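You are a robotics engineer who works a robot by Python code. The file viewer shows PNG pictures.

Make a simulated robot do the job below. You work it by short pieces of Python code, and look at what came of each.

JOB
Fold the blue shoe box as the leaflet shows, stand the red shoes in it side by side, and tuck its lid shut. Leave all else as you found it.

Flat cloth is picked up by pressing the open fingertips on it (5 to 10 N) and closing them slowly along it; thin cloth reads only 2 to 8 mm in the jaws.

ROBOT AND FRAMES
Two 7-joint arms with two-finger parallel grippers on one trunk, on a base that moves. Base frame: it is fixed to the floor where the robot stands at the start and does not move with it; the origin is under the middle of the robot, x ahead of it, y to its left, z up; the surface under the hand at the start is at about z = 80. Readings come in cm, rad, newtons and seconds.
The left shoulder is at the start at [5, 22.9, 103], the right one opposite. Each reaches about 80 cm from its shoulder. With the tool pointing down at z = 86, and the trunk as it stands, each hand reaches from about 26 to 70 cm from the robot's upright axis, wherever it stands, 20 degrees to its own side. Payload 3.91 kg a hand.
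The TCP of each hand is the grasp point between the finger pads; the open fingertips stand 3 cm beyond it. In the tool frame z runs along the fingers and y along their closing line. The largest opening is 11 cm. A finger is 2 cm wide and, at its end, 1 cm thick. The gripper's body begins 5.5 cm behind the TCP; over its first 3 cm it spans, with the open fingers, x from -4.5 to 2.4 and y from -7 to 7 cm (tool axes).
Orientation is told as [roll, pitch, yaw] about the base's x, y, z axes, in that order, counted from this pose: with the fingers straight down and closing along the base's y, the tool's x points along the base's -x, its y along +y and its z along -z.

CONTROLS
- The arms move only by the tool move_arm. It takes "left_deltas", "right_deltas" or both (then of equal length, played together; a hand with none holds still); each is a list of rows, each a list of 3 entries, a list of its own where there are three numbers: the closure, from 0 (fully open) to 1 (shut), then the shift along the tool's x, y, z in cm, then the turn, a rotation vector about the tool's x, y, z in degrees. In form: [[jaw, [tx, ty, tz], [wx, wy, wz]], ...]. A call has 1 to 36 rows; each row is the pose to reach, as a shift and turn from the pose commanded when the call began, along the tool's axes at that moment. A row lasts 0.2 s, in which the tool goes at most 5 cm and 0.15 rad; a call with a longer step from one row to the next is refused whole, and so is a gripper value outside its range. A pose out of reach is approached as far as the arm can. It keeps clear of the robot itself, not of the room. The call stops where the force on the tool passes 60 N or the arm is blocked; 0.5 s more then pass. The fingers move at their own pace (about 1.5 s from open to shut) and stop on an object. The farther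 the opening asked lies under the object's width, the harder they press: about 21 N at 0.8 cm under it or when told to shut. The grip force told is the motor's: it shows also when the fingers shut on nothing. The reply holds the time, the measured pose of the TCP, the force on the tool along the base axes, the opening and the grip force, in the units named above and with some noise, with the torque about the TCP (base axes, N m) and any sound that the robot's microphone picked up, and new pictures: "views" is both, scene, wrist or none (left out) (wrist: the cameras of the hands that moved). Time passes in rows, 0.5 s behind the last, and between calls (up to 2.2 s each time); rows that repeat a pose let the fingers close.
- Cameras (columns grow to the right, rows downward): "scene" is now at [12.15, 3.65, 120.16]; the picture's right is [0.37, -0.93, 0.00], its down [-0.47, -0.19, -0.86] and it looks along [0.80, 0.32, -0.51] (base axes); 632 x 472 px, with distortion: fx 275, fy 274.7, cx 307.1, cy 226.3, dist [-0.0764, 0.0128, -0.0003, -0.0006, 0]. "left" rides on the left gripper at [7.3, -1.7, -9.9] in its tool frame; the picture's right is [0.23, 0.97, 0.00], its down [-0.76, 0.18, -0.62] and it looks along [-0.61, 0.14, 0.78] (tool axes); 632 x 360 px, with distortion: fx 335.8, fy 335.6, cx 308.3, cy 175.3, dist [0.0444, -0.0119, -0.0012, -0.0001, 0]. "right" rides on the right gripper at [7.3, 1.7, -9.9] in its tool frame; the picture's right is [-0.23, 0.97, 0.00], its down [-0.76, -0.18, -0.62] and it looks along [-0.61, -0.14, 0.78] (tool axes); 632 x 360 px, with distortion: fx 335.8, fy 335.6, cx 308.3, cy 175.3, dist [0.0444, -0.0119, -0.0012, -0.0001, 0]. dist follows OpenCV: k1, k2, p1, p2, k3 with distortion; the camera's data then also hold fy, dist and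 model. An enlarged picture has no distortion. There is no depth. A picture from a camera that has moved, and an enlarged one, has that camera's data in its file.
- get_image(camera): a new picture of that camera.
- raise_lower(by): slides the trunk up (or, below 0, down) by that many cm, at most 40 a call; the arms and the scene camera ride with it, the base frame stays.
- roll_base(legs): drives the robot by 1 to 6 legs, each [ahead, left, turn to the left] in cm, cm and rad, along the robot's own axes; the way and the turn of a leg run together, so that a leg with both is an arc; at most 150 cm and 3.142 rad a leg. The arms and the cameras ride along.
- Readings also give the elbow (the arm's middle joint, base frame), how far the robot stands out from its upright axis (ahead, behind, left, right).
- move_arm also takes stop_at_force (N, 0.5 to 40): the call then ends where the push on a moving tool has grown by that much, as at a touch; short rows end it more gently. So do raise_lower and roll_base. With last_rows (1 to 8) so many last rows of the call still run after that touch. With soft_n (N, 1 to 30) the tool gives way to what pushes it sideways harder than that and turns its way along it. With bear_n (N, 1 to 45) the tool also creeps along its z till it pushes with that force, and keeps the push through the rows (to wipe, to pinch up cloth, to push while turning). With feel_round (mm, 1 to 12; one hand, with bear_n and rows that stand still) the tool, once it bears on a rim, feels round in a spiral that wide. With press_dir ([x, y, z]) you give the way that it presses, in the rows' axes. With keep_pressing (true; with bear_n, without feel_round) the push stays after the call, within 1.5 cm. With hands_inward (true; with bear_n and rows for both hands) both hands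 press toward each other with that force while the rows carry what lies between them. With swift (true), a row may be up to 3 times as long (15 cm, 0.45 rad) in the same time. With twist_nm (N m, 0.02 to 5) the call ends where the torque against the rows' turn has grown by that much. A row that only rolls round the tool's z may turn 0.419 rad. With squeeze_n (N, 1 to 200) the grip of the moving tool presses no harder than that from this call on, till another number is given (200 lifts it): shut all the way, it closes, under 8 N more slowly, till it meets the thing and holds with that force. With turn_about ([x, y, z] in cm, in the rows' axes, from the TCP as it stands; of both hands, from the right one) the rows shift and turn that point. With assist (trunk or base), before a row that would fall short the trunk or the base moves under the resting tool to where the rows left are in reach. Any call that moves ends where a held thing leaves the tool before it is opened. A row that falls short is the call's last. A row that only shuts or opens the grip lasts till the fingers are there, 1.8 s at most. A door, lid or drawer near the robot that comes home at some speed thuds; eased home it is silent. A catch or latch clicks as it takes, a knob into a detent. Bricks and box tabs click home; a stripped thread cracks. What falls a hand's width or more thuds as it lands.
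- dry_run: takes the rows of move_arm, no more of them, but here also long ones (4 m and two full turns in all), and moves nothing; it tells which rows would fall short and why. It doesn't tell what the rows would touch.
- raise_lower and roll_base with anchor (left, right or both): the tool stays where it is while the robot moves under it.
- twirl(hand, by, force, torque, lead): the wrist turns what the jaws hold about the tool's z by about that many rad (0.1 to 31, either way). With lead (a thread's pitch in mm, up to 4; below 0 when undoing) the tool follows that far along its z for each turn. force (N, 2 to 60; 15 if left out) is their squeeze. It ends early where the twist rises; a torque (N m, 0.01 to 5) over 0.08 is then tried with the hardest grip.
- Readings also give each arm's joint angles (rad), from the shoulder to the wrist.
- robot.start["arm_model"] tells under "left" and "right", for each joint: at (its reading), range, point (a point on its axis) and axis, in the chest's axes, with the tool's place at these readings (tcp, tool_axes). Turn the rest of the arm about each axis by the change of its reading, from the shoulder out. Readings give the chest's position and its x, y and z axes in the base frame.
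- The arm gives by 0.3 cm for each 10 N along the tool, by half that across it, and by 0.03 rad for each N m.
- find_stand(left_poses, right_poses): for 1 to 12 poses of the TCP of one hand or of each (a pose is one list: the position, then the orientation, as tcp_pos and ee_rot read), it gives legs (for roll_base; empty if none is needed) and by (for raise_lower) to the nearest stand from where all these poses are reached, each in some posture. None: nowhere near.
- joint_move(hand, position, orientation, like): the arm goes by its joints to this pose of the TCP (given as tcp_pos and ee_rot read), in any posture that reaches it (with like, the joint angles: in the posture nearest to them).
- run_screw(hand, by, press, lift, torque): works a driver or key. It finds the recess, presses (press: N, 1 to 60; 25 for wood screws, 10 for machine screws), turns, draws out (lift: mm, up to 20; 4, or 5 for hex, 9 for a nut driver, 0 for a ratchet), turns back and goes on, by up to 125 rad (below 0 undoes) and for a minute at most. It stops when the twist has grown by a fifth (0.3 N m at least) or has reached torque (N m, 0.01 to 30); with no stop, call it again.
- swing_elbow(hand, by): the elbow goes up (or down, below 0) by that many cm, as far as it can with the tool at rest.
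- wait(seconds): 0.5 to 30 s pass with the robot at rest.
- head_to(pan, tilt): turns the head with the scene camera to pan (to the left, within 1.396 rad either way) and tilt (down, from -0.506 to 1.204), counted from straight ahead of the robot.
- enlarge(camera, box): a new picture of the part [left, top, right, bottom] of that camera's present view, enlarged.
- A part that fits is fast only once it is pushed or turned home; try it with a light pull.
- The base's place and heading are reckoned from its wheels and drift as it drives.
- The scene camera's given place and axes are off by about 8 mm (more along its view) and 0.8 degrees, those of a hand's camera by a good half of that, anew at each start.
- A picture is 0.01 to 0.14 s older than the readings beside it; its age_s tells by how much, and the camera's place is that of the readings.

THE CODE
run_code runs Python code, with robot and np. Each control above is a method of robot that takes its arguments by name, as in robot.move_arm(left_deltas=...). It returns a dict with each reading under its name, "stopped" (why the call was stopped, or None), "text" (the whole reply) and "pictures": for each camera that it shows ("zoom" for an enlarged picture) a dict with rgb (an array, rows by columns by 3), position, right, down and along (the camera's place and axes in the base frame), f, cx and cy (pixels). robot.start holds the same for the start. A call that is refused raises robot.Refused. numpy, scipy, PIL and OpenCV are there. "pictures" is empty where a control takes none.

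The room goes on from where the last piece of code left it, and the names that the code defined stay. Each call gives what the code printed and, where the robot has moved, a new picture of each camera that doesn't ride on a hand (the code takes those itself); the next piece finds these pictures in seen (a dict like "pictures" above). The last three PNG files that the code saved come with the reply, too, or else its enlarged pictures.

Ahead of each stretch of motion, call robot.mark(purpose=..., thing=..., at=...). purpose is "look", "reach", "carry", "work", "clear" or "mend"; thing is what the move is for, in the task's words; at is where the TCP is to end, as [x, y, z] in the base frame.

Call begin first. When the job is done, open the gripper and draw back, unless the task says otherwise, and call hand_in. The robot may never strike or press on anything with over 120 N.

Request:
begin()

```text
The code runs in /workdir/runs/start0.
time: 0.0
left_tcp_pos: [43.0, 25.35, 93.34]
left_ee_rot: [0.001, -0.002, 0.0]
left_ft_force: [0.7, -0.7, -0.3]
left_moment: [-0.01, 0.0, -0.02]
left_finger_gap: 11.0
left_gripper_force: 0.0
left_joint angles: [1.354, 0.897, -0.981, 1.881, 1.566, -2.011, 0.942]
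left_elbow: [25.55, 46.29, 99.46]
right_tcp_pos: [47.41, -10.46, 93.35]
right_ee_rot: [0.0, -0.001, -0.001]
right_ft_force: [-0.5, 0.1, -1.0]
right_moment: [0.0, -0.02, 0.0]
right_finger_gap: 10.98
right_gripper_force: 0.1
right_joint angles: [1.463, 0.445, -1.126, 1.609, -1.66, 1.972, -2.018]
right_elbow: [33.71, -34.52, 100.57]
trunk travel left (down, up): [-25.0, 25.3]
robot x, y, heading: [-0.12, -0.16, -0.001]
stands out: [52.0, 29.5, 53.4, 41.7]
chest position: [0.04, -0.01, 102.94]
chest axes: [[1.0, 0.0, 0.0], [0.0, 1.0, 0.0], [0.0, 0.0, 1.0]]
head pan, tilt: [0.377, 0.534]
at 0 s; pictures: scene
```

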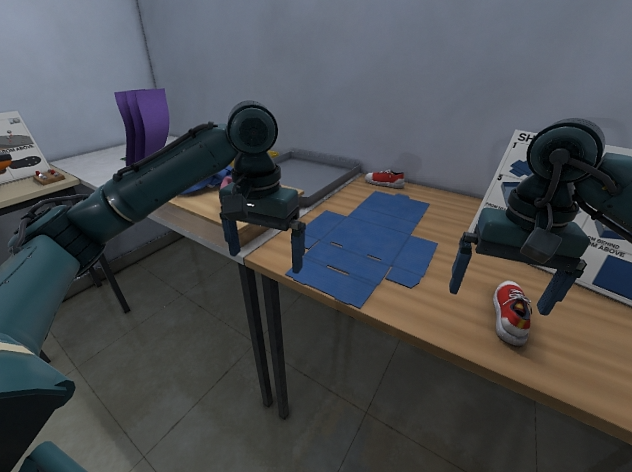

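```python
print(robot.start.keys())
print(robot.start['arm_model'])
import os
print(os.getcwd())
r=robot.enlarge(camera='scene', box=[270,160,470,320])
print(r['text'])
r2=robot.get_image(camera='right')
r3=robot.get_image(camera='left')
from PIL import Image
Image.fromarray(r['pictures']['zoom']['rgb']).save('a.png')
Image.fromarray(r2['pictures']['right']['rgb']).save('b.png')
Image.fromarray(r3['pictures']['left']['rgb']).save('c.png')
print({k:v for k,v in r2['pictures']['right'].items() if k!='rgb'})
print({k:v for k,v in r['pictures']['zoom'].items() if k!='rgb'})
```

```text
dict_keys(['stopped', 'text', 'time', 'left_tcp_pos', 'left_ee_rot', 'left_ft_force', 'left_moment', 'left_finger_gap', 'left_gripper_force', 'left_joint angles', 'left_elbow', 'right_tcp_pos', 'right_ee_rot', 'right_ft_force', 'right_moment', 'right_finger_gap', 'right_gripper_force', 'right_joint angles', 'right_elbow', 'trunk travel left (down, up)', 'robot x, y, heading', 'stands out', 'chest position', 'chest axes', 'head pan, tilt', 'pictures', 'arm_model'])
{'left': {'at': [1.35385, 0.89727, -0.9807, 1.88077, 1.56556, -2.0101, 0.94195], 'range': [[-1.15192, 2.96706], [-0.40143, 2.56563], [-2.56563, 2.56563], [0.03491, 2.51327], [-2.86234, 2.86234], [-2.00713, 2.00713], [-3.00197, 3.00197]], 'point': [[5.0, 16.46, 0.0], [5.0, 22.9, 0.0], [10.66, 30.17, -1.25], [25.39, 46.1, -3.36], [32.12, 40.24, 0.72], [42.98, 25.31, 9.39], [42.98, 25.31, 3.89]], 'axis': [[0.0, -1.0, 0.0], [0.2153, 0.0, 0.9765], [-0.6091, -0.7817, 0.1343], [0.2458, -0.3471, -0.9051], [-0.5323, 0.732, -0.4253], [-0.8088, -0.5881, 0.0], [0.0, 0.0, 1.0]], 'slides': [False, False, False, False, False, False, False], 'tcp': [42.98, 25.31, -9.61], 'tool_axes': [[-1.0, 0.0, 0.0], [0.0, 1.0, 0.0], [0.0, 0.0, -1.0]]}, 'right':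 {'at': [1.46241, 0.44523, -1.12504, 1.60937, -1.66051, 1.97152, -2.0176], 'range': [[-1.15192, 2.96706], [-0.40143, 2.56563], [-2.56563, 2.56563], [0.03491, 2.51327], [-2.86234, 2.86234], [-2.00713, 2.00713], [-3.00197, 3.00197]], 'point': [[5.0, -16.46, 0.0], [5.0, -22.9, 0.0], [13.34, -26.9, -0.91], [33.68, -34.62, -2.25], [39.33, -27.45, 1.33], [47.45, -10.51, 9.28], [47.45, -10.51, 3.78]], 'axis': [[0.0, -1.0, 0.0], [-0.1082, 0.0, -0.9941], [0.8972, -0.4306, -0.0976], [-0.087, -0.3891, 0.9171], [0.398, 0.8303, 0.3901], [-0.9018, 0.4322, 0.0001], [-0.0001, 0.0, -1.0]], 'slides': [False, False, False, False, False, False, False], 'tcp': [47.44, -10.51, -9.72], 'tool_axes': [[-1.0, 0.0001, 0.0001], [0.0001, 1.0, 0.0], [-0.0001, 0.0, -1.0]]}}
/workdir/runs/start0
2.85 times; it has an f, cx and cy of its own
{'position': array([ 40.35,  -8.85, 103.07]), 'right': array([0.226 , 0.9741, 0.001 ]), 'down': array([ 0.7617, -0.1774,  0.6231]), 'along': array([ 0.6072, -0.1401, -0.7821]), 'f': 335.8, 'cx': 308.3, 'cy': 175.3, 'fy': 335.6, 'dist': array([ 0.0444, -0.0119, -0.0012, -0.0001,  0.    ]), 'model': 'radial', 'age_s': 0.033}
{'position': array([ 12.15,   3.65, 120.16]), 'right': array([ 0.3685, -0.9296,  0.    ]), 'down': array([-0.4738, -0.1878, -0.8604]), 'along': array([ 0.7998,  0.317 , -0.5097]), 'f': 783.0, 'cx': 128.6, 'cy': 195.0, 'age_s': 0.034}
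at 0 s; pictures: a.png, b.png, c.png
```

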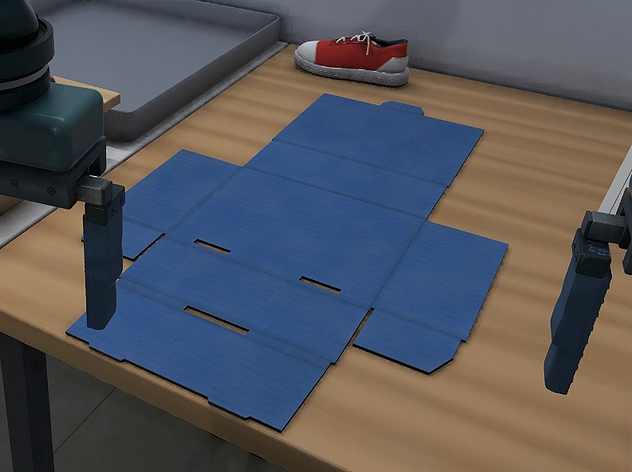

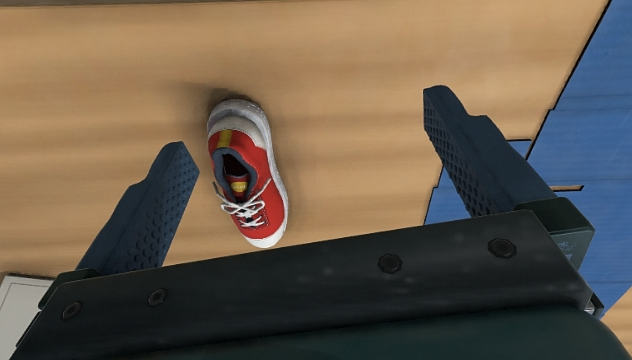

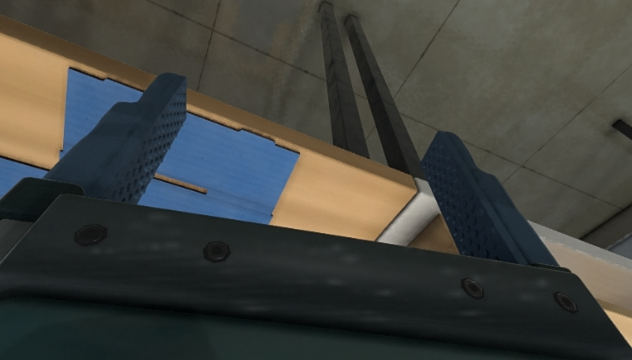

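```python
robot.mark(purpose='look', thing='leaflet', at=[47.4,-10.5,93.3])
r=robot.head_to(pan=-0.25, tilt=0.45)
print(r['text'])
```

```text
time: 1.4
left_tcp_pos: [43.0, 25.35, 93.34]
left_ee_rot: [0.001, -0.002, 0.0]
left_ft_force: [-0.4, 0.4, 0.5]
left_moment: [0.01, 0.0, 0.02]
left_finger_gap: 11.0
left_gripper_force: 0.1
left_joint angles: [1.354, 0.897, -0.981, 1.881, 1.566, -2.011, 0.942]
left_elbow: [25.55, 46.29, 99.46]
right_tcp_pos: [47.42, -10.46, 93.35]
right_ee_rot: [0.0, -0.001, -0.001]
right_ft_force: [0.6, 0.2, -0.5]
right_moment: [0.04, 0.0, 0.0]
right_finger_gap: 10.98
right_gripper_force: 0.1
right_joint angles: [1.463, 0.445, -1.126, 1.609, -1.66, 1.972, -2.018]
right_elbow: [33.71, -34.52, 100.57]
trunk travel left (down, up): [-25.0, 25.3]
robot x, y, heading: [-0.12, -0.16, -0.001]
stands out: [52.0, 29.5, 53.4, 41.7]
chest position: [0.04, -0.01, 102.94]
chest axes: [[1.0, 0.0, 0.0], [0.0, 1.0, 0.0], [0.0, 0.0, 1.0]]
head pan, tilt: [-0.248, 0.452]
at 1 s; pictures: scene
```

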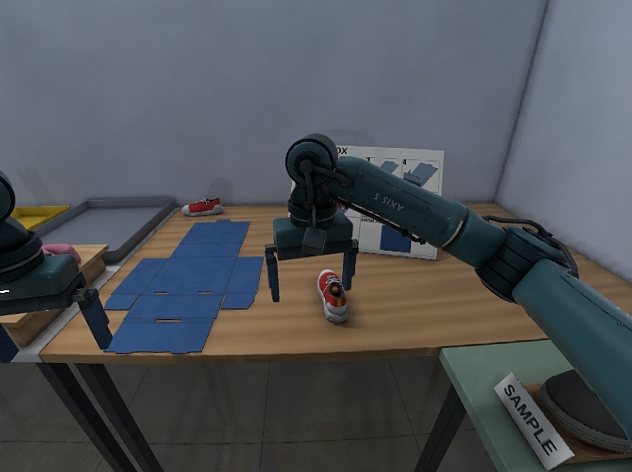

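```python
import cv2
from scipy.spatial.transform import Rotation as Rot
def ray(p,u,v):
    if 'dist' in p and p['dist'] is not None:
        K=np.array([[p['f'],0,p['cx']],[0,p.get('fy',p['f']),p['cy']],[0,0,1]])
        x,y=cv2.undistortPointsIter(np.array([[[u,v]]],float),K,np.array(p['dist'],float),None,None,(3,100,1e-9))[0,0]
    else:
        x=(u-p['cx'])/p['f'];y=(v-p['cy'])/p.get('fy',p['f'])
    d=np.array(p['along'])+x*np.array(p['right'])+y*np.array(p['down'])
    return np.array(p['position'],float),d/np.linalg.norm(d)
def onz(p,u,v,z=80):
    o,d=ray(p,u,v); return o+d*(z-o[2])/d[2]
def proj(p,P):
    P=np.atleast_2d(np.array(P,float))-np.array(p['position'])
    c=np.stack([P@np.array(p['right']),P@np.array(p['down']),P@np.array(p['along'])],1)
    K=np.array([[p['f'],0,p['cx']],[0,p.get('fy',p['f']),p['cy']],[0,0,1]])
    return cv2.projectPoints(c,np.zeros(3),np.zeros(3),K,np.array(p.get('dist',np.zeros(5)),float))[0][:,0]
def tri(obs):
    A=np.zeros((3,3));b=np.zeros(3)
    for p,u,v in obs:
        o,d=ray(p,u,v);M=np.eye(3)-np.outer(d,d);A+=M;b+=M@o
    X=np.linalg.solve(A,b)
    return X,[np.linalg.norm(np.cross(X-ray(p,u,v)[0],ray(p,u,v)[1])).round(2) for p,u,v in obs]
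def save(p,n,s=1):
    im=Image.fromarray(p['rgb'] if isinstance(p,dict) else p)
    if s!=1: im=im.resize((int(im.width*s),int(im.height*s)),Image.LANCZOS)
    im.save(n)
def zoom(cam,box,n=None):
    p=robot.enlarge(camera=cam,box=box)['pictures']['zoom']
    if n: save(p,n)
    return p
np.set_printoptions(precision=2,suppress=True,linewidth=160)
Z0=r['pictures'] if False else None
S0=robot.start['pictures']['scene']; S1=seen['scene']; WR0=r2['pictures']['right']; WL0=r3['pictures']['left']
print({k:v for k,v in S1.items() if k!='rgb'})
zA=zoom('scene',[90,205,280,365],'a.png')
zB=zoom('scene',[320,135,460,270],'b.png')
zC=zoom('scene',[170,185,240,235],'c.png')
```

```text
{'position': array([ 12.75,  -2.49, 120.99]), 'right': array([-0.25, -0.97,  0.  ]), 'down': array([-0.42,  0.11, -0.9 ]), 'along': array([ 0.87, -0.22, -0.44]), 'f': 275.0, 'cx': 307.1, 'cy': 226.3, 'fy': 274.7, 'dist': array([-0.08,  0.01, -0.  , -0.  ,  0.  ]), 'model': 'radial', 'age_s': 0.026}
at 1 s; pictures: a.png, b.png, c.png
```

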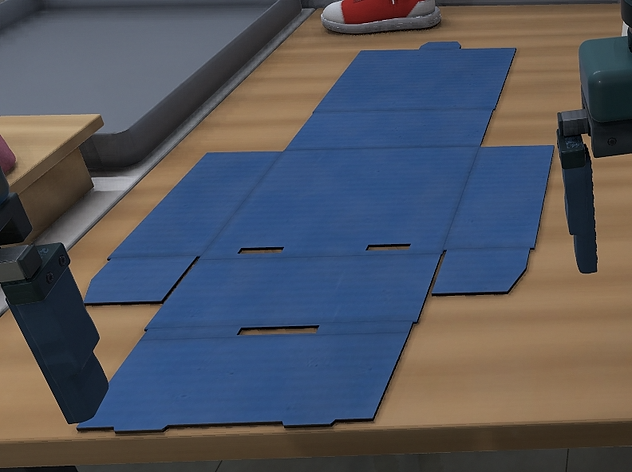

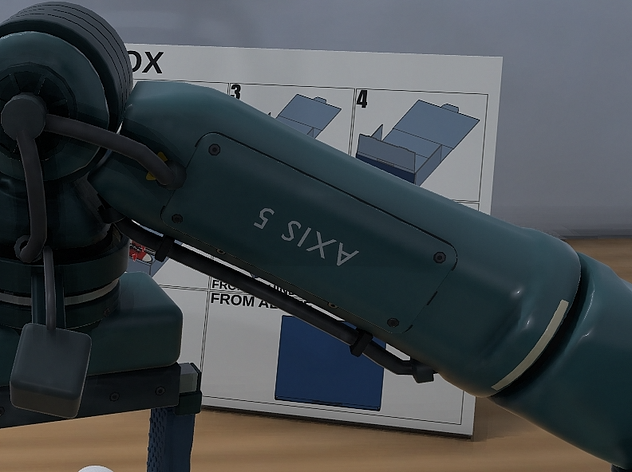

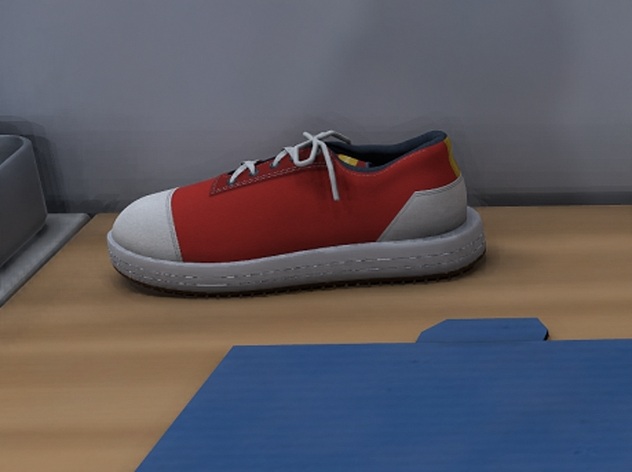

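```python
pts=dict(inL=(78,428),inR=(374,418),tabL1=(115,432),tabL2=(163,431),tabR1=(285,426),tabR2=(332,424),topL=(147,329),topR=(418,322),slot1=(238,331),slot2=(318,329),fL=(200,255),fR=(444,250),bL=(286,150),bR=(480,147),btL=(314,112),btR=(497,109),lidL=(361,50),lidR=(516,48),tuck=(442,42),
 sLb=(206,153),sLf=(108,258),eL1=(85,303),eL2=(163,302),sRb=(553,146),sRf=(535,248),eR1=(433,294),eR2=(509,293),eR3=(527,270),s1=(240,251),s2=(283,249),s3=(367,247),s4=(410,246),tableL=(0,443),tableR=(632,424))
for k,(u,v) in pts.items(): print(k,onz(zA,u,v,80.3))
print('shoe far',onz(zC,110,270,80.5),onz(zC,485,262,80.5),onz(zC,200,297,80))
print('shoe near', onz(S1,339,322,80),onz(S1,325,275,82))
```

```text
inL [53.05 25.07 80.3 ]
inR [49.33  7.51 80.3 ]
tabL1 [52.17 22.75 80.3 ]
tabL2 [51.53 19.93 80.3 ]
tabR1 [50.07 12.77 80.3 ]
tabR2 [49.51  9.99 80.3 ]
topL [61.07 23.85 80.3 ]
topR [57.04  5.24 80.3 ]
slot1 [59.28 17.54 80.3 ]
slot2 [58.09 12.09 80.3 ]
fL [68.89 22.54 80.3 ]
fR [64.7   3.57 80.3 ]
bL [84.05 18.94 80.3 ]
bR [79.91  0.37 80.3 ]
btL [91.48 17.52 80.3 ]
btR [87.31 -1.59 80.3 ]
lidL [106.96  14.39  80.3 ]
lidR [102.76  -4.61  80.3 ]
tuck [106.98   4.53  80.3 ]
sLb [85.39 26.44 80.3 ]
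sLf [70.3  29.56 80.3 ]
eL1 [65.07 29.21 80.3 ]
eL2 [63.77 23.65 80.3 ]
sRb [78.31 -6.67 80.3 ]
sRf [63.14 -3.6  80.3 ]
eR1 [59.71  4.28 80.3 ]
eR2 [58.42 -1.26 80.3 ]
eR3 [60.65 -2.77 80.3 ]
s1 [68.63 19.55 80.3 ]
s2 [68.04 16.23 80.3 ]
s3 [66.63  9.65 80.3 ]
s4 [65.9   6.27 80.3 ]
tableL [53.01 29.16 80.3 ]
tableR [44.96 -7.97 80.3 ]
shoe far [115.81  20.28  80.5 ] [112.78   4.78  80.5 ] [113.06  16.43  80.  ]
shoe near [ 50.51 -18.66  80.  ] [ 63.77 -19.84  82.  ]
at 1 s; pictures: none, as the robot has not moved
```

```python
zD=zoom('scene',[205,250,275,320],'a.png')
zE=zoom('right',[400,0,632,240],'b.png')
zF=zoom('left',[40,40,330,230],'c.png')
```

```text
at 1 s; pictures: a.png, b.png, c.png
```

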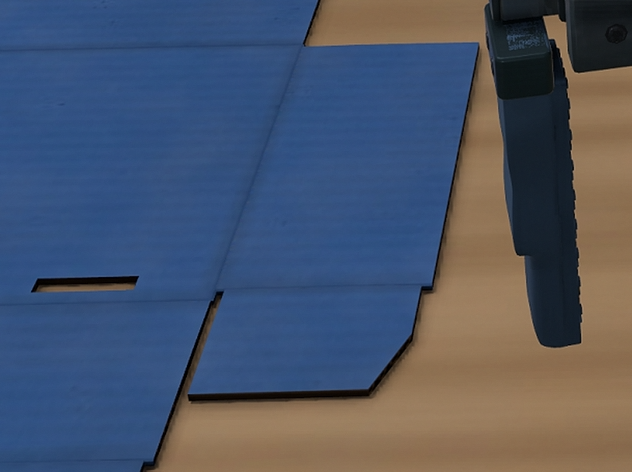

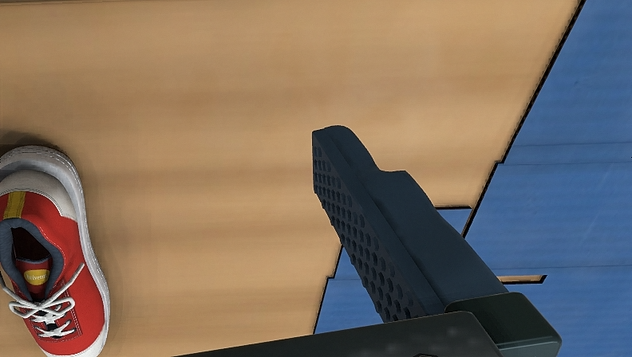

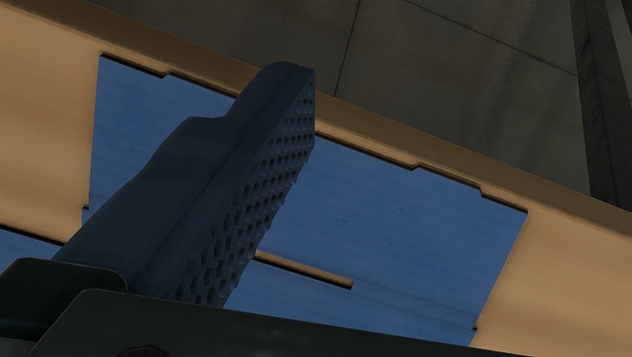

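```python
robot.mark(purpose='look', thing='leaflet', at=[47.4,-10.5,93.3])
r=robot.raise_lower(by=20, anchor='both')
print(r['text'])
p=robot.get_image(camera='scene')['pictures']['scene']
```

```text
time: 4.9
left_tcp_pos: [42.96, 25.36, 93.26]
left_ee_rot: [0.001, -0.002, 0.0]
left_ft_force: [-0.1, 0.4, 0.2]
left_moment: [-0.01, 0.0, -0.03]
left_finger_gap: 11.0
left_gripper_force: 0.0
left_joint angles: [0.979, 0.935, -1.162, 1.868, 1.223, -1.588, 0.857]
left_elbow: [21.9, 46.72, 112.38]
right_tcp_pos: [47.52, -10.5, 93.22]
right_ee_rot: [0.0, -0.001, -0.001]
right_ft_force: [-1.3, 0.8, -0.5]
right_moment: [0.04, -0.03, 0.04]
right_finger_gap: 10.98
right_gripper_force: 0.2
right_joint angles: [1.136, 0.483, -1.312, 1.593, -1.951, 1.621, -2.091]
right_elbow: [30.86, -35.5, 111.44]
trunk travel left (down, up): [-45.0, 5.3]
robot x, y, heading: [-0.12, -0.16, -0.001]
stands out: [52.1, 29.5, 53.8, 42.3]
chest position: [-0.04, -0.0, 122.88]
chest axes: [[1.0, 0.0, 0.0], [0.0, 1.0, 0.0], [0.0, 0.0, 1.0]]
head pan, tilt: [-0.248, 0.452]
at 5 s; pictures: scene
```

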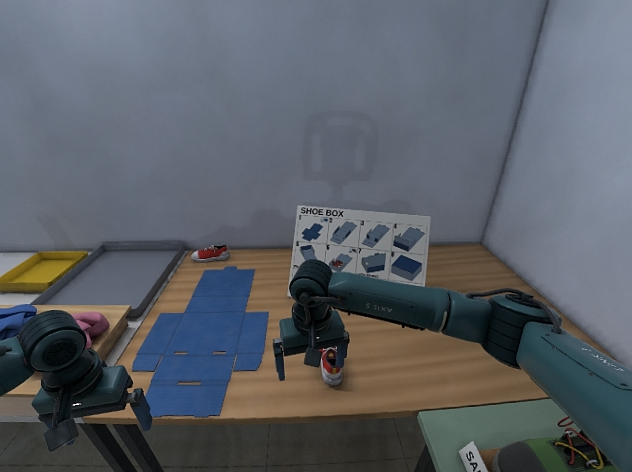

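```python
S2=seen['scene']
z1=zoom('scene',[285,200,437,300]);save(z1,'a.png',2)
z2=zoom('scene',[292,212,367,280]);save(z2,'b.png',2)
z3=zoom('scene',[355,215,432,285]);save(z3,'c.png',2)
```

```text
at 5 s; pictures: a.png, b.png, c.png
```

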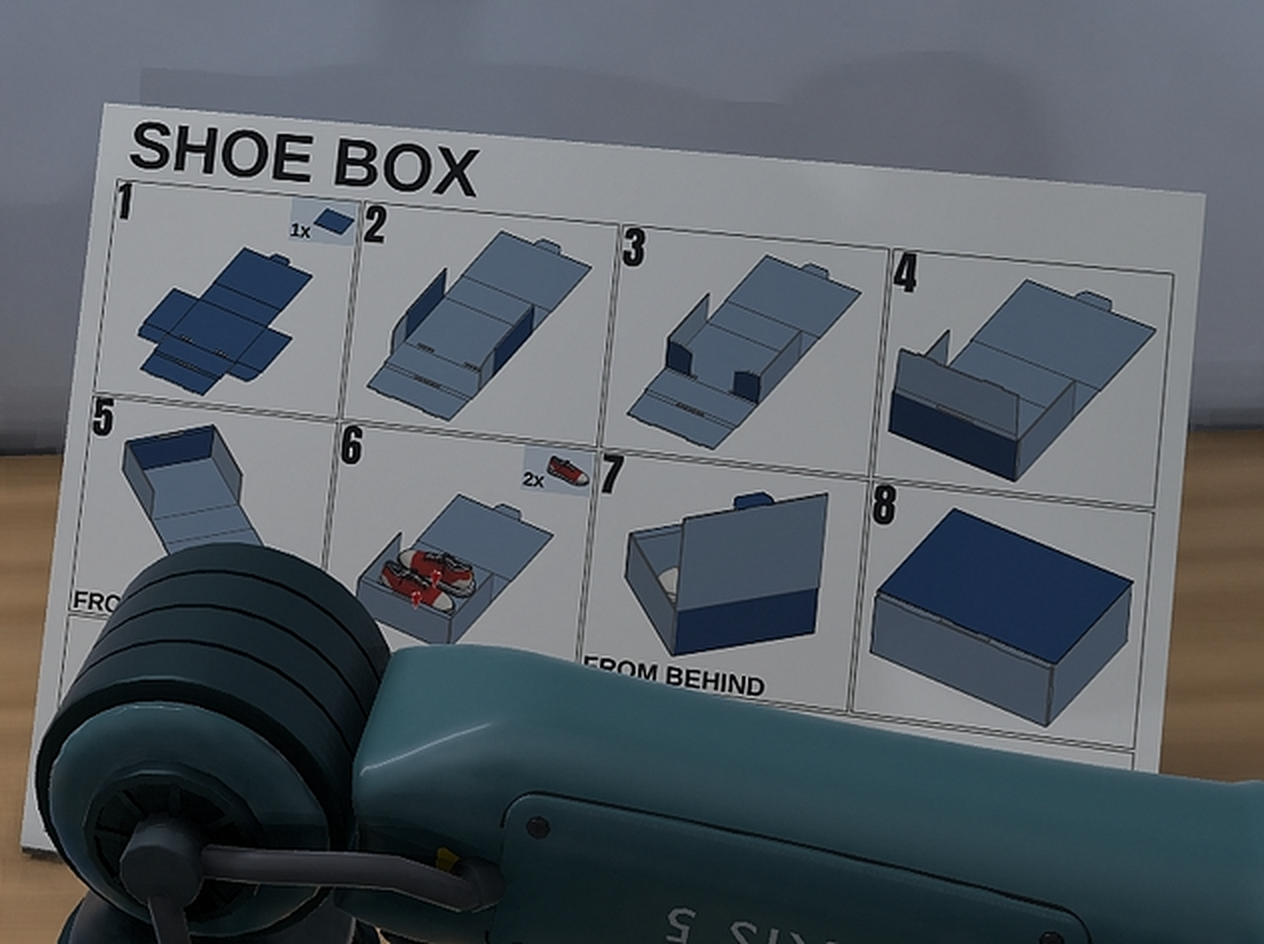

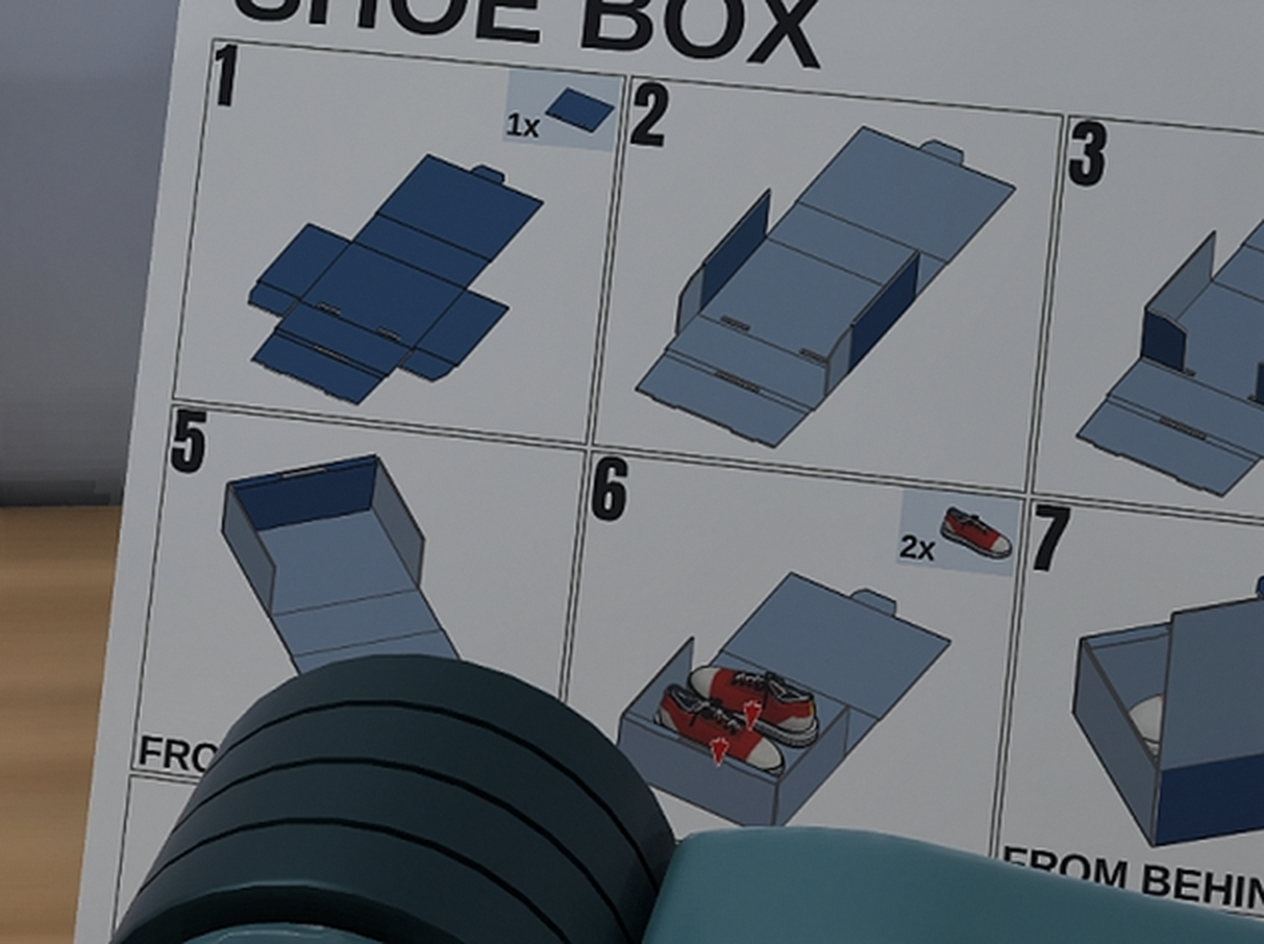

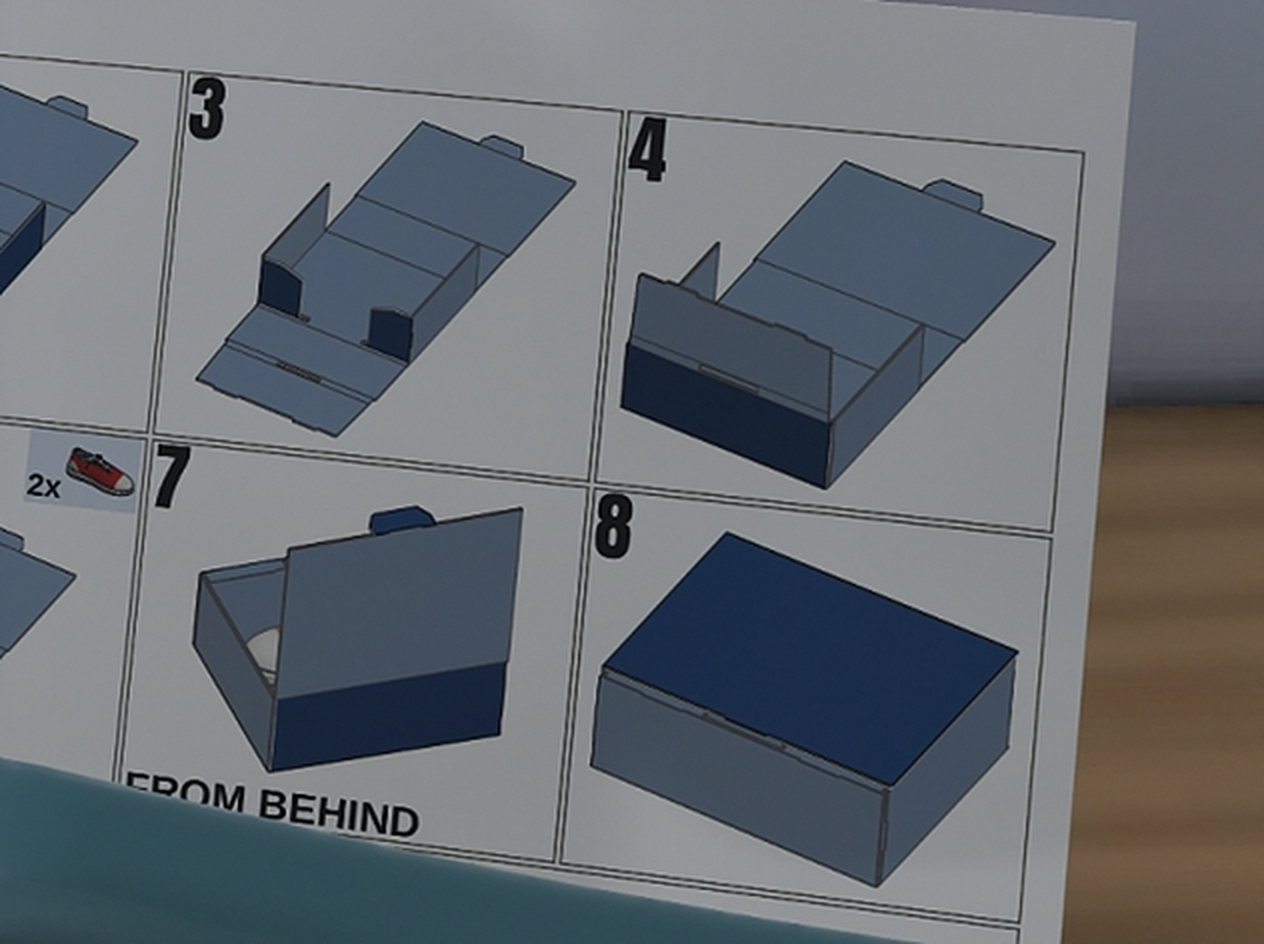

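```python
zG=zoom('scene',[125,330,275,425]);save(zG,'a.png',2)
zH=zoom('scene',[150,238,280,335]);save(zH,'b.png',2)
print(zG['rgb'].shape,zH['rgb'].shape)
print({k:v for k,v in zG.items() if k!='rgb'})
```

```text
(472, 632, 3) (472, 632, 3)
{'position': array([ 12.75,  -2.49, 140.87]), 'right': array([-0.25, -0.97,  0.  ]), 'down': array([-0.42,  0.11, -0.9 ]), 'along': array([ 0.87, -0.22, -0.44]), 'f': 1067.5, 'cx': 757.9, 'cy': -382.5, 'age_s': 0.034}
at 5 s; pictures: a.png, b.png
```

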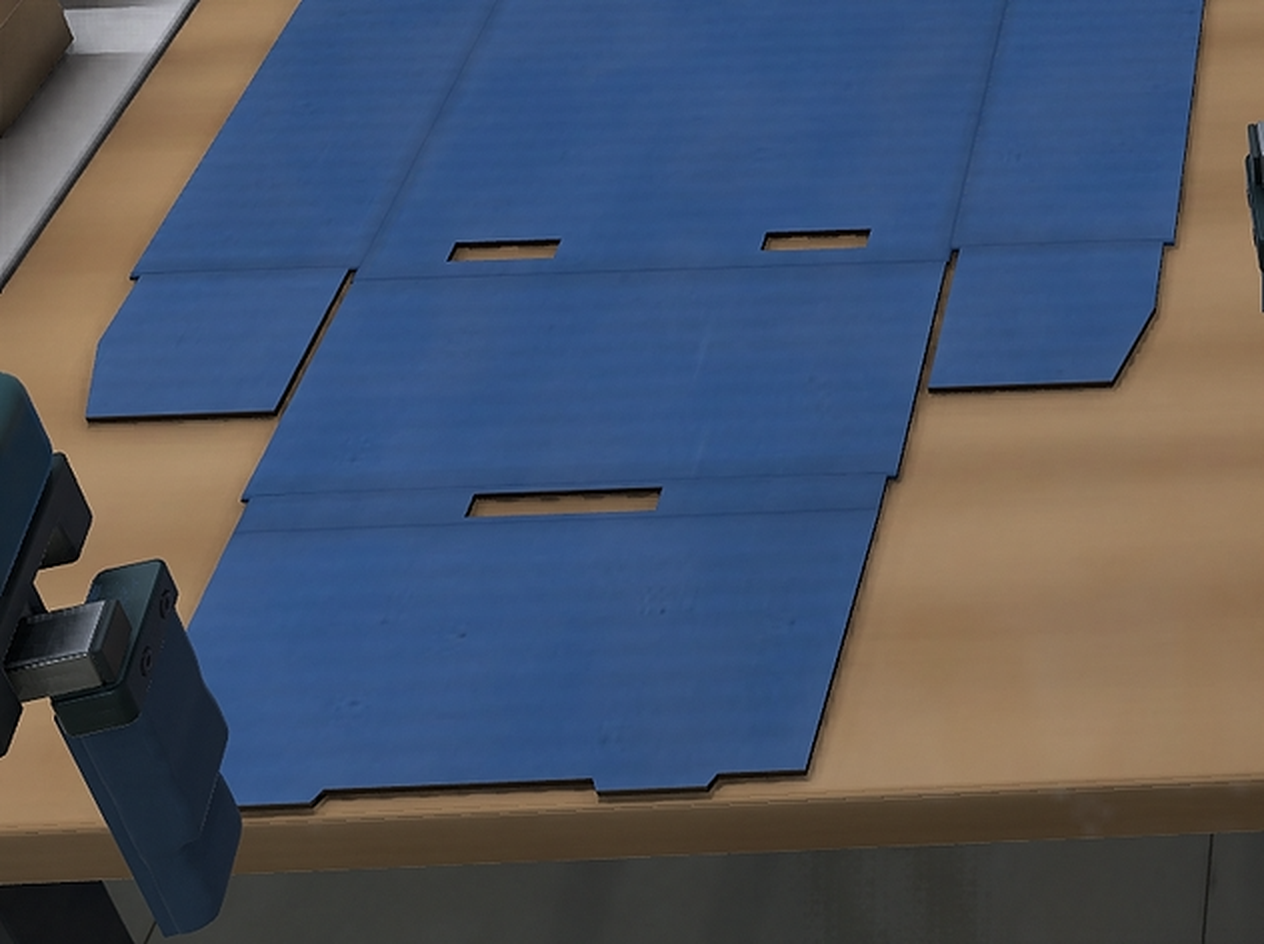

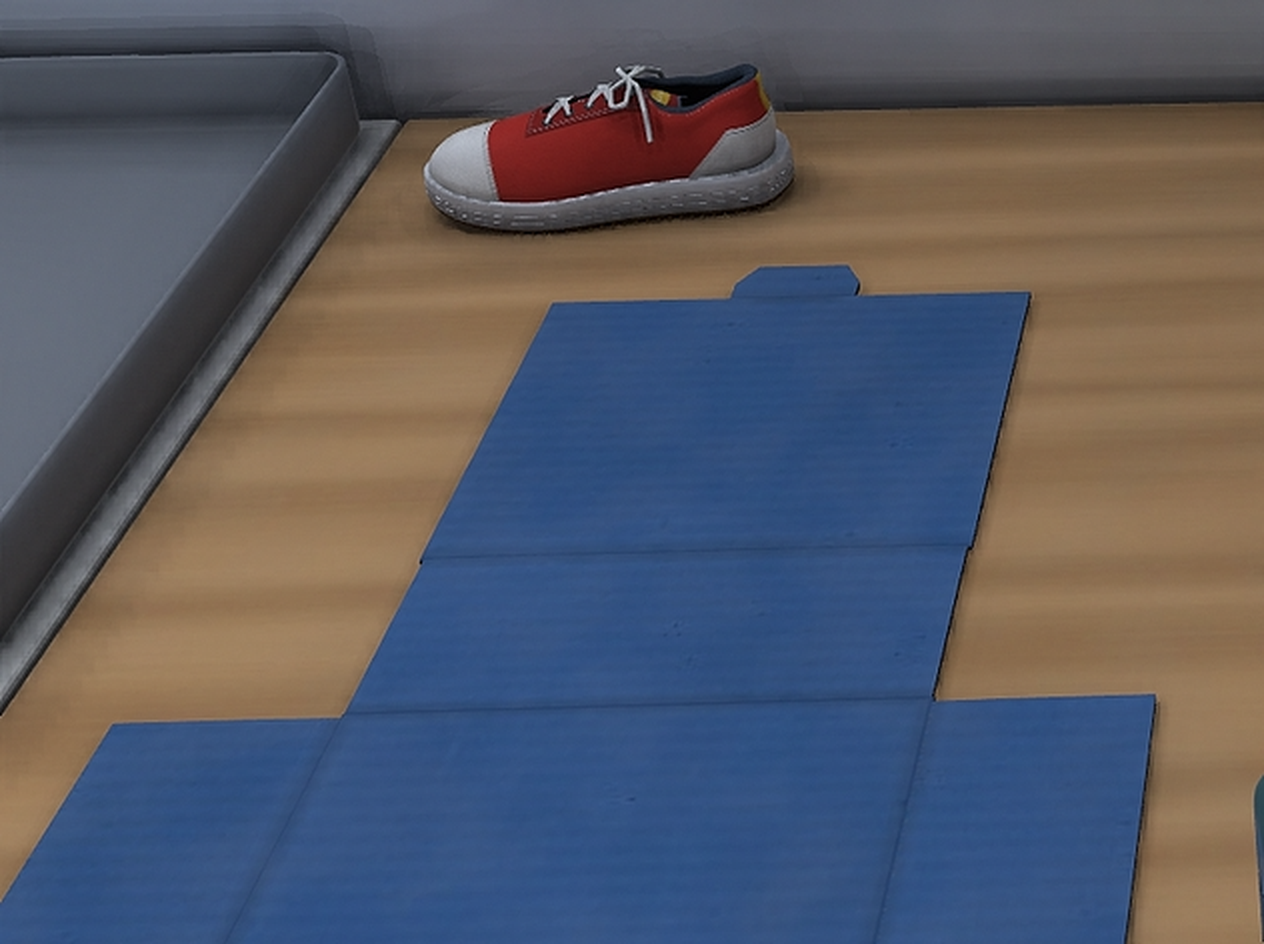

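```python
G=dict(inR=(807,769),tabR1=(597,791),tabR2=(709,786),tabL2=(311,803),stripR_in=(879,506),stripL_in=(237,534),topR=(898,473),topL=(243,497),slotA=(472,493),slotB=(662,487),slotC=(465,517),slotD=(657,510),
 fL=(349,280),fR=(946,261),sLf=(131,274),sRf=(1174,241),eL1=(86,416),eL2=(275,410),eL3=(97,344),eR1=(929,386),eR2=(1112,381),eR3=(1156,307),eR0=(953,249),eRo=(1162,242),eL0=(350,268),s1a=(455,242),s1b=(561,238),s1c=(447,262),s1d=(555,258),s2a=(766,231),s2b=(871,228),s2c=(762,251),s2d=(868,247),tabE1=(10,830),tabE2=(1250,778))
H=dict(lidL=(552,303),lidR=(1030,292),btL=(420,561),btR=(972,546),bL=(343,715),bR=(933,698),sLb=(113,724),sRb=(1155,694),tk1=(731,297),tk2=(859,294),tk3=(757,267),tk4=(849,265),tback1=(403,120),tback2=(1260,102))
for k in ['inR','topR','topL','fR','sLf','sRf','eL1','eR1','eR2']:
    print(k,*tri([(zG,G[k][0]/2,G[k][1]/2),(zA,*pts[k])]))
for k in ['lidL','lidR','btL','btR','sLb','sRb']:
    print(k,*tri([(zH,H[k][0]/2,H[k][1]/2),(zA,*pts[k])]))
print('wrist L inR',onz(zF,99,56,80.3),'inL',onz(zF,527,213,80.3), 'topL',onz(zF,477,330,80.3))
print(tri([(zF,99,56),(zG,807/2,769/2)]))
print('wrist R topR',onz(zE,498,163,80.3),tri([(zE,498,163),(zG,898/2,473/2)]), 'sRf',onz(zE,329,277,80.3),tri([(zE,329,277),(zG,1174/2,241/2)]))
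P={k:onz(zG,u/2,v/2,80.3) for k,(u,v) in G.items()};P.update({k:onz(zH,u/2,v/2,80.3) for k,(u,v) in H.items()})
c=(P['fL']+P['fR']+P['bL']+P['bR'])/4
ax=(P['lidL']+P['lidR']-P['topL']-P['topR']);th=np.arctan2(ax[1],ax[0]);print(c,np.degrees(th))
Rb=Rot.from_euler('z',th).as_matrix()
for k in P: print(k,((P[k]-c)@Rb)[:2])
```

```text
inR [48.6   7.31 81.12] [np.float64(0.0), np.float64(0.0)]
topR [56.49  5.13 80.81] [np.float64(0.01), np.float64(0.01)]
topL [60.4  23.52 80.86] [np.float64(0.03), np.float64(0.03)]
fR [62.5   3.43 82.02] [np.float64(0.11), np.float64(0.11)]
sLf [69.23 28.96 81.05] [np.float64(0.0), np.float64(0.0)]
sRf [62.33 -3.58 80.95] [np.float64(0.01), np.float64(0.01)]
eL1 [64.31 28.77 80.88] [np.float64(0.03), np.float64(0.03)]
eR1 [59.13  4.21 80.81] [np.float64(0.01), np.float64(0.01)]
eR2 [58.06 -1.23 80.62] [np.float64(0.03), np.float64(0.03)]
lidL [104.78  14.01  81.24] [np.float64(0.01), np.float64(0.01)]
lidR [101.17  -4.6   81.02] [np.float64(0.03), np.float64(0.03)]
btL [89.84 17.16 81.14] [np.float64(0.06), np.float64(0.06)]
btR [86.18 -1.51 80.92] [np.float64(0.1), np.float64(0.1)]
sLb [84.07 25.85 81.05] [np.float64(0.06), np.float64(0.06)]
sRb [77.47 -6.69 80.82] [np.float64(0.07), np.float64(0.07)]
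wrist L inR [48.12  9.48 80.3 ] inL [51.43 26.42 80.3 ] topL [59.14 25.47 80.3 ]
(array([49.98,  7.83, 77.89]), [np.float64(0.48), np.float64(0.48)])
wrist R topR [56.03  5.87 80.3 ] (array([55.27,  4.94, 81.95]), [np.float64(0.31), np.float64(0.31)]) sRf [61.79 -2.35 80.3 ] (array([59.42, -3.36, 83.62]), [np.float64(0.57), np.float64(0.57)])
[73.78 11.36 80.3 ] -12.028155360296404
inR [-23.34  -8.97]
tabR1 [-23.66  -3.66]
tabR2 [-23.65  -6.53]
tabL2 [-23.66   3.63]
stripR_in [-16.25  -9.23]
stripL_in [-16.38   9.08]
topR [-15.26  -9.56]
topL [-15.26   9.45]
slotA [-15.4   2.8]
slotB [-15.43  -2.72]
slotC [-16.12   2.71]
slotD [-16.13  -2.8 ]
fL [-8.    9.63]
fR [-8.03 -9.53]
sLf [-7.5 16.8]
sRf [ -7.56 -16.89]
eL1 [-12.49  15.48]
eL2 [-12.51   9.84]
eL3 [-10.03  16.5 ]
eR1 [-12.48  -9.9 ]
eR2 [-12.53 -15.51]
eR3 [ -9.99 -16.57]
eR0 [-7.58 -9.67]
eRo [ -7.58 -16.5 ]
eL0 [-7.55  9.8 ]
s1a [-6.68  6.79]
s1b [-6.66  3.35]
s1c [-7.44  6.74]
s1d [-7.42  3.27]
s2a [-6.65 -3.34]
s2b [-6.66 -6.79]
s2c [-7.42 -3.42]
s2d [-7.4  -6.86]
tabE1 [-24.01  11.03]
tabE2 [-24.   -20.59]
lidL [31.13  9.62]
lidR [31.16 -9.73]
btL [15.48  9.57]
btR [15.53 -9.73]
bL [8.   9.49]
bR [ 8.03 -9.59]
sLb [ 7.88 16.8 ]
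sRb [  7.93 -16.87]
tk1 [31.28  2.43]
tk2 [31.29 -2.75]
tk3 [33.41  1.86]
tk4 [33.41 -1.93]
tback1 [45.99 20.76]
tback2 [ 46.1  -18.37]
at 5 s; pictures: none, as the robot has not moved
```

```python
f1=zoom('right',[405,70,525,190]);
f2=zoom('right',[115,125,225,235]);
f3=zoom('scene',[262,335,312,390]);
f4=zoom('scene',[115,380,170,440]);
f5=zoom('left',[100,60,210,170]);
f6=zoom('left',[405,120,515,230]);
def hcat(ps): 
    h=max(p['rgb'].shape[0] for p in ps)
    return np.hstack([np.pad(p['rgb'],((0,h-p['rgb'].shape[0]),(0,0),(0,0))) for p in ps])
def gam(a,g=0.6): return (255*(a/255.)**g).astype(np.uint8)
save(gam(hcat([f1,f2])),'a.png');save(gam(hcat([f3,f4])),'b.png');save(gam(hcat([f5,f6])),'c.png')
print([p['rgb'].shape for p in (f1,f2,f3,f4,f5,f6)])
```

```text
[(357, 632, 3), (357, 632, 3), (472, 632, 3), (472, 632, 3), (357, 632, 3), (357, 632, 3)]
at 5 s; pictures: a.png, b.png, c.png
```

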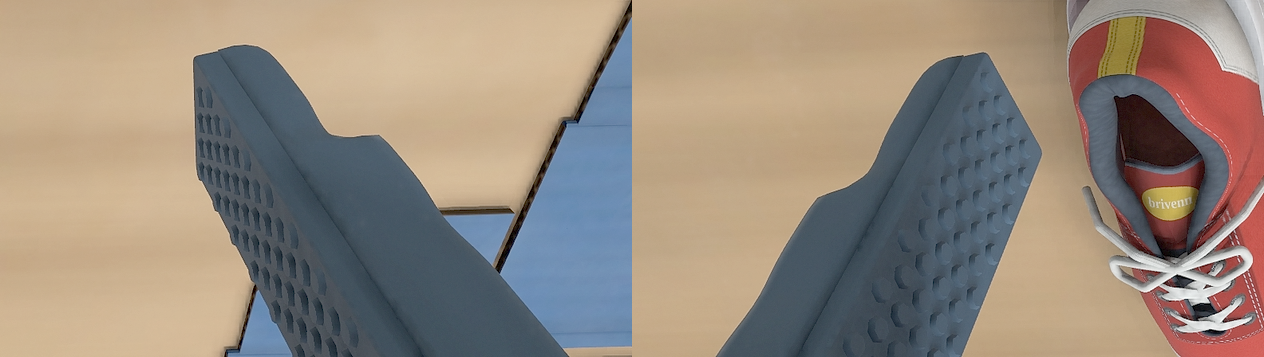

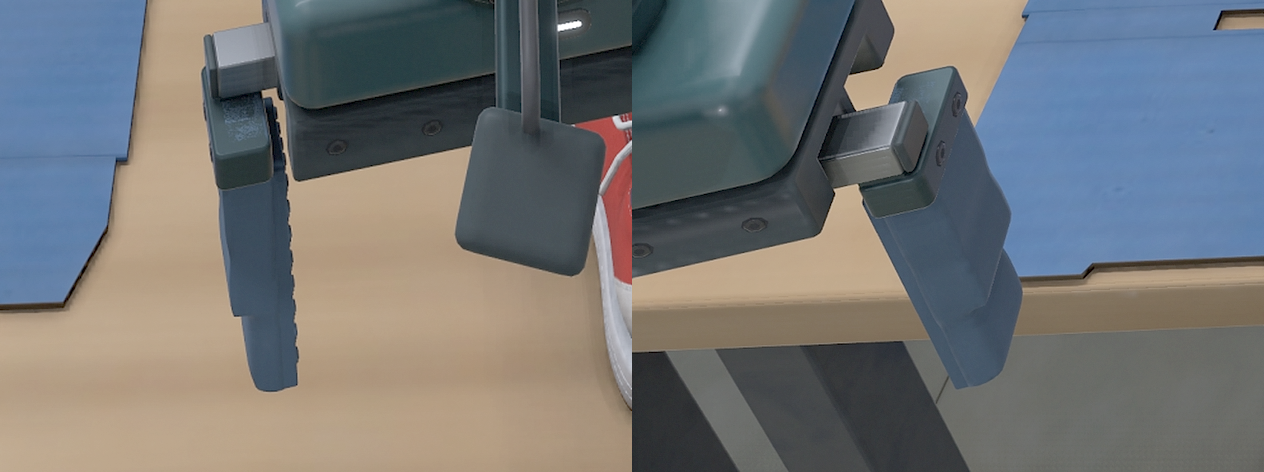

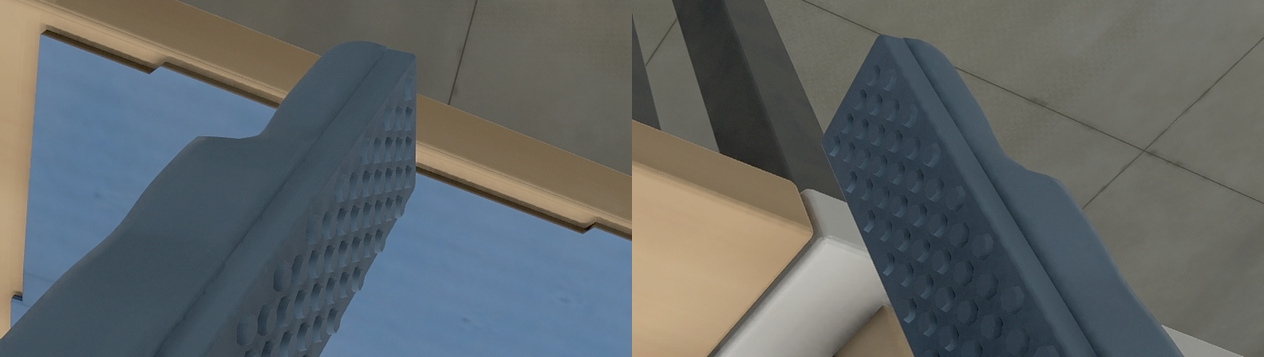

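```python
def tobox(X): return (np.array(X)-c)@Rb
for uv in [(268,405),(283,418)]:
    X=onz(S0,*uv,0);print('leg',X,tobox(X))
print('green corner',tri([(S1,440,349),(S2,418,411)]))
X=tri([(S1,440,349),(S2,418,411)])[0];print(tobox(X))
robot.mark(purpose='look', thing='floor in front of the table', at=[47.4,-10.5,93.3])
r=robot.head_to(pan=0.0, tilt=1.0)
S3=r['pictures']['scene'];save(gam(S3['rgb']),'a.png',2)
print({k:v for k,v in S3.items() if k!='rgb'})
```

```text
leg [59.23 39.74  0.  ] [-20.15  24.72 -80.3 ]
leg [56.96 31.75  0.  ] [-20.7   16.44 -80.3 ]
green corner (array([ 39.48, -34.18,  79.82]), [np.float64(0.02), np.float64(0.02)])
[-24.06 -51.69  -0.48]
{'position': array([ 10.48,  -0.01, 135.91]), 'right': array([-0., -1.,  0.]), 'down': array([-0.84,  0.  , -0.54]), 'along': array([ 0.54, -0.  , -0.84]), 'f': 275.0, 'cx': 307.1, 'cy': 226.3, 'fy': 274.7, 'dist': array([-0.08,  0.01, -0.  , -0.  ,  0.  ]), 'model': 'radial', 'age_s': 0.043}
at 6 s; pictures: scene, a.png
```

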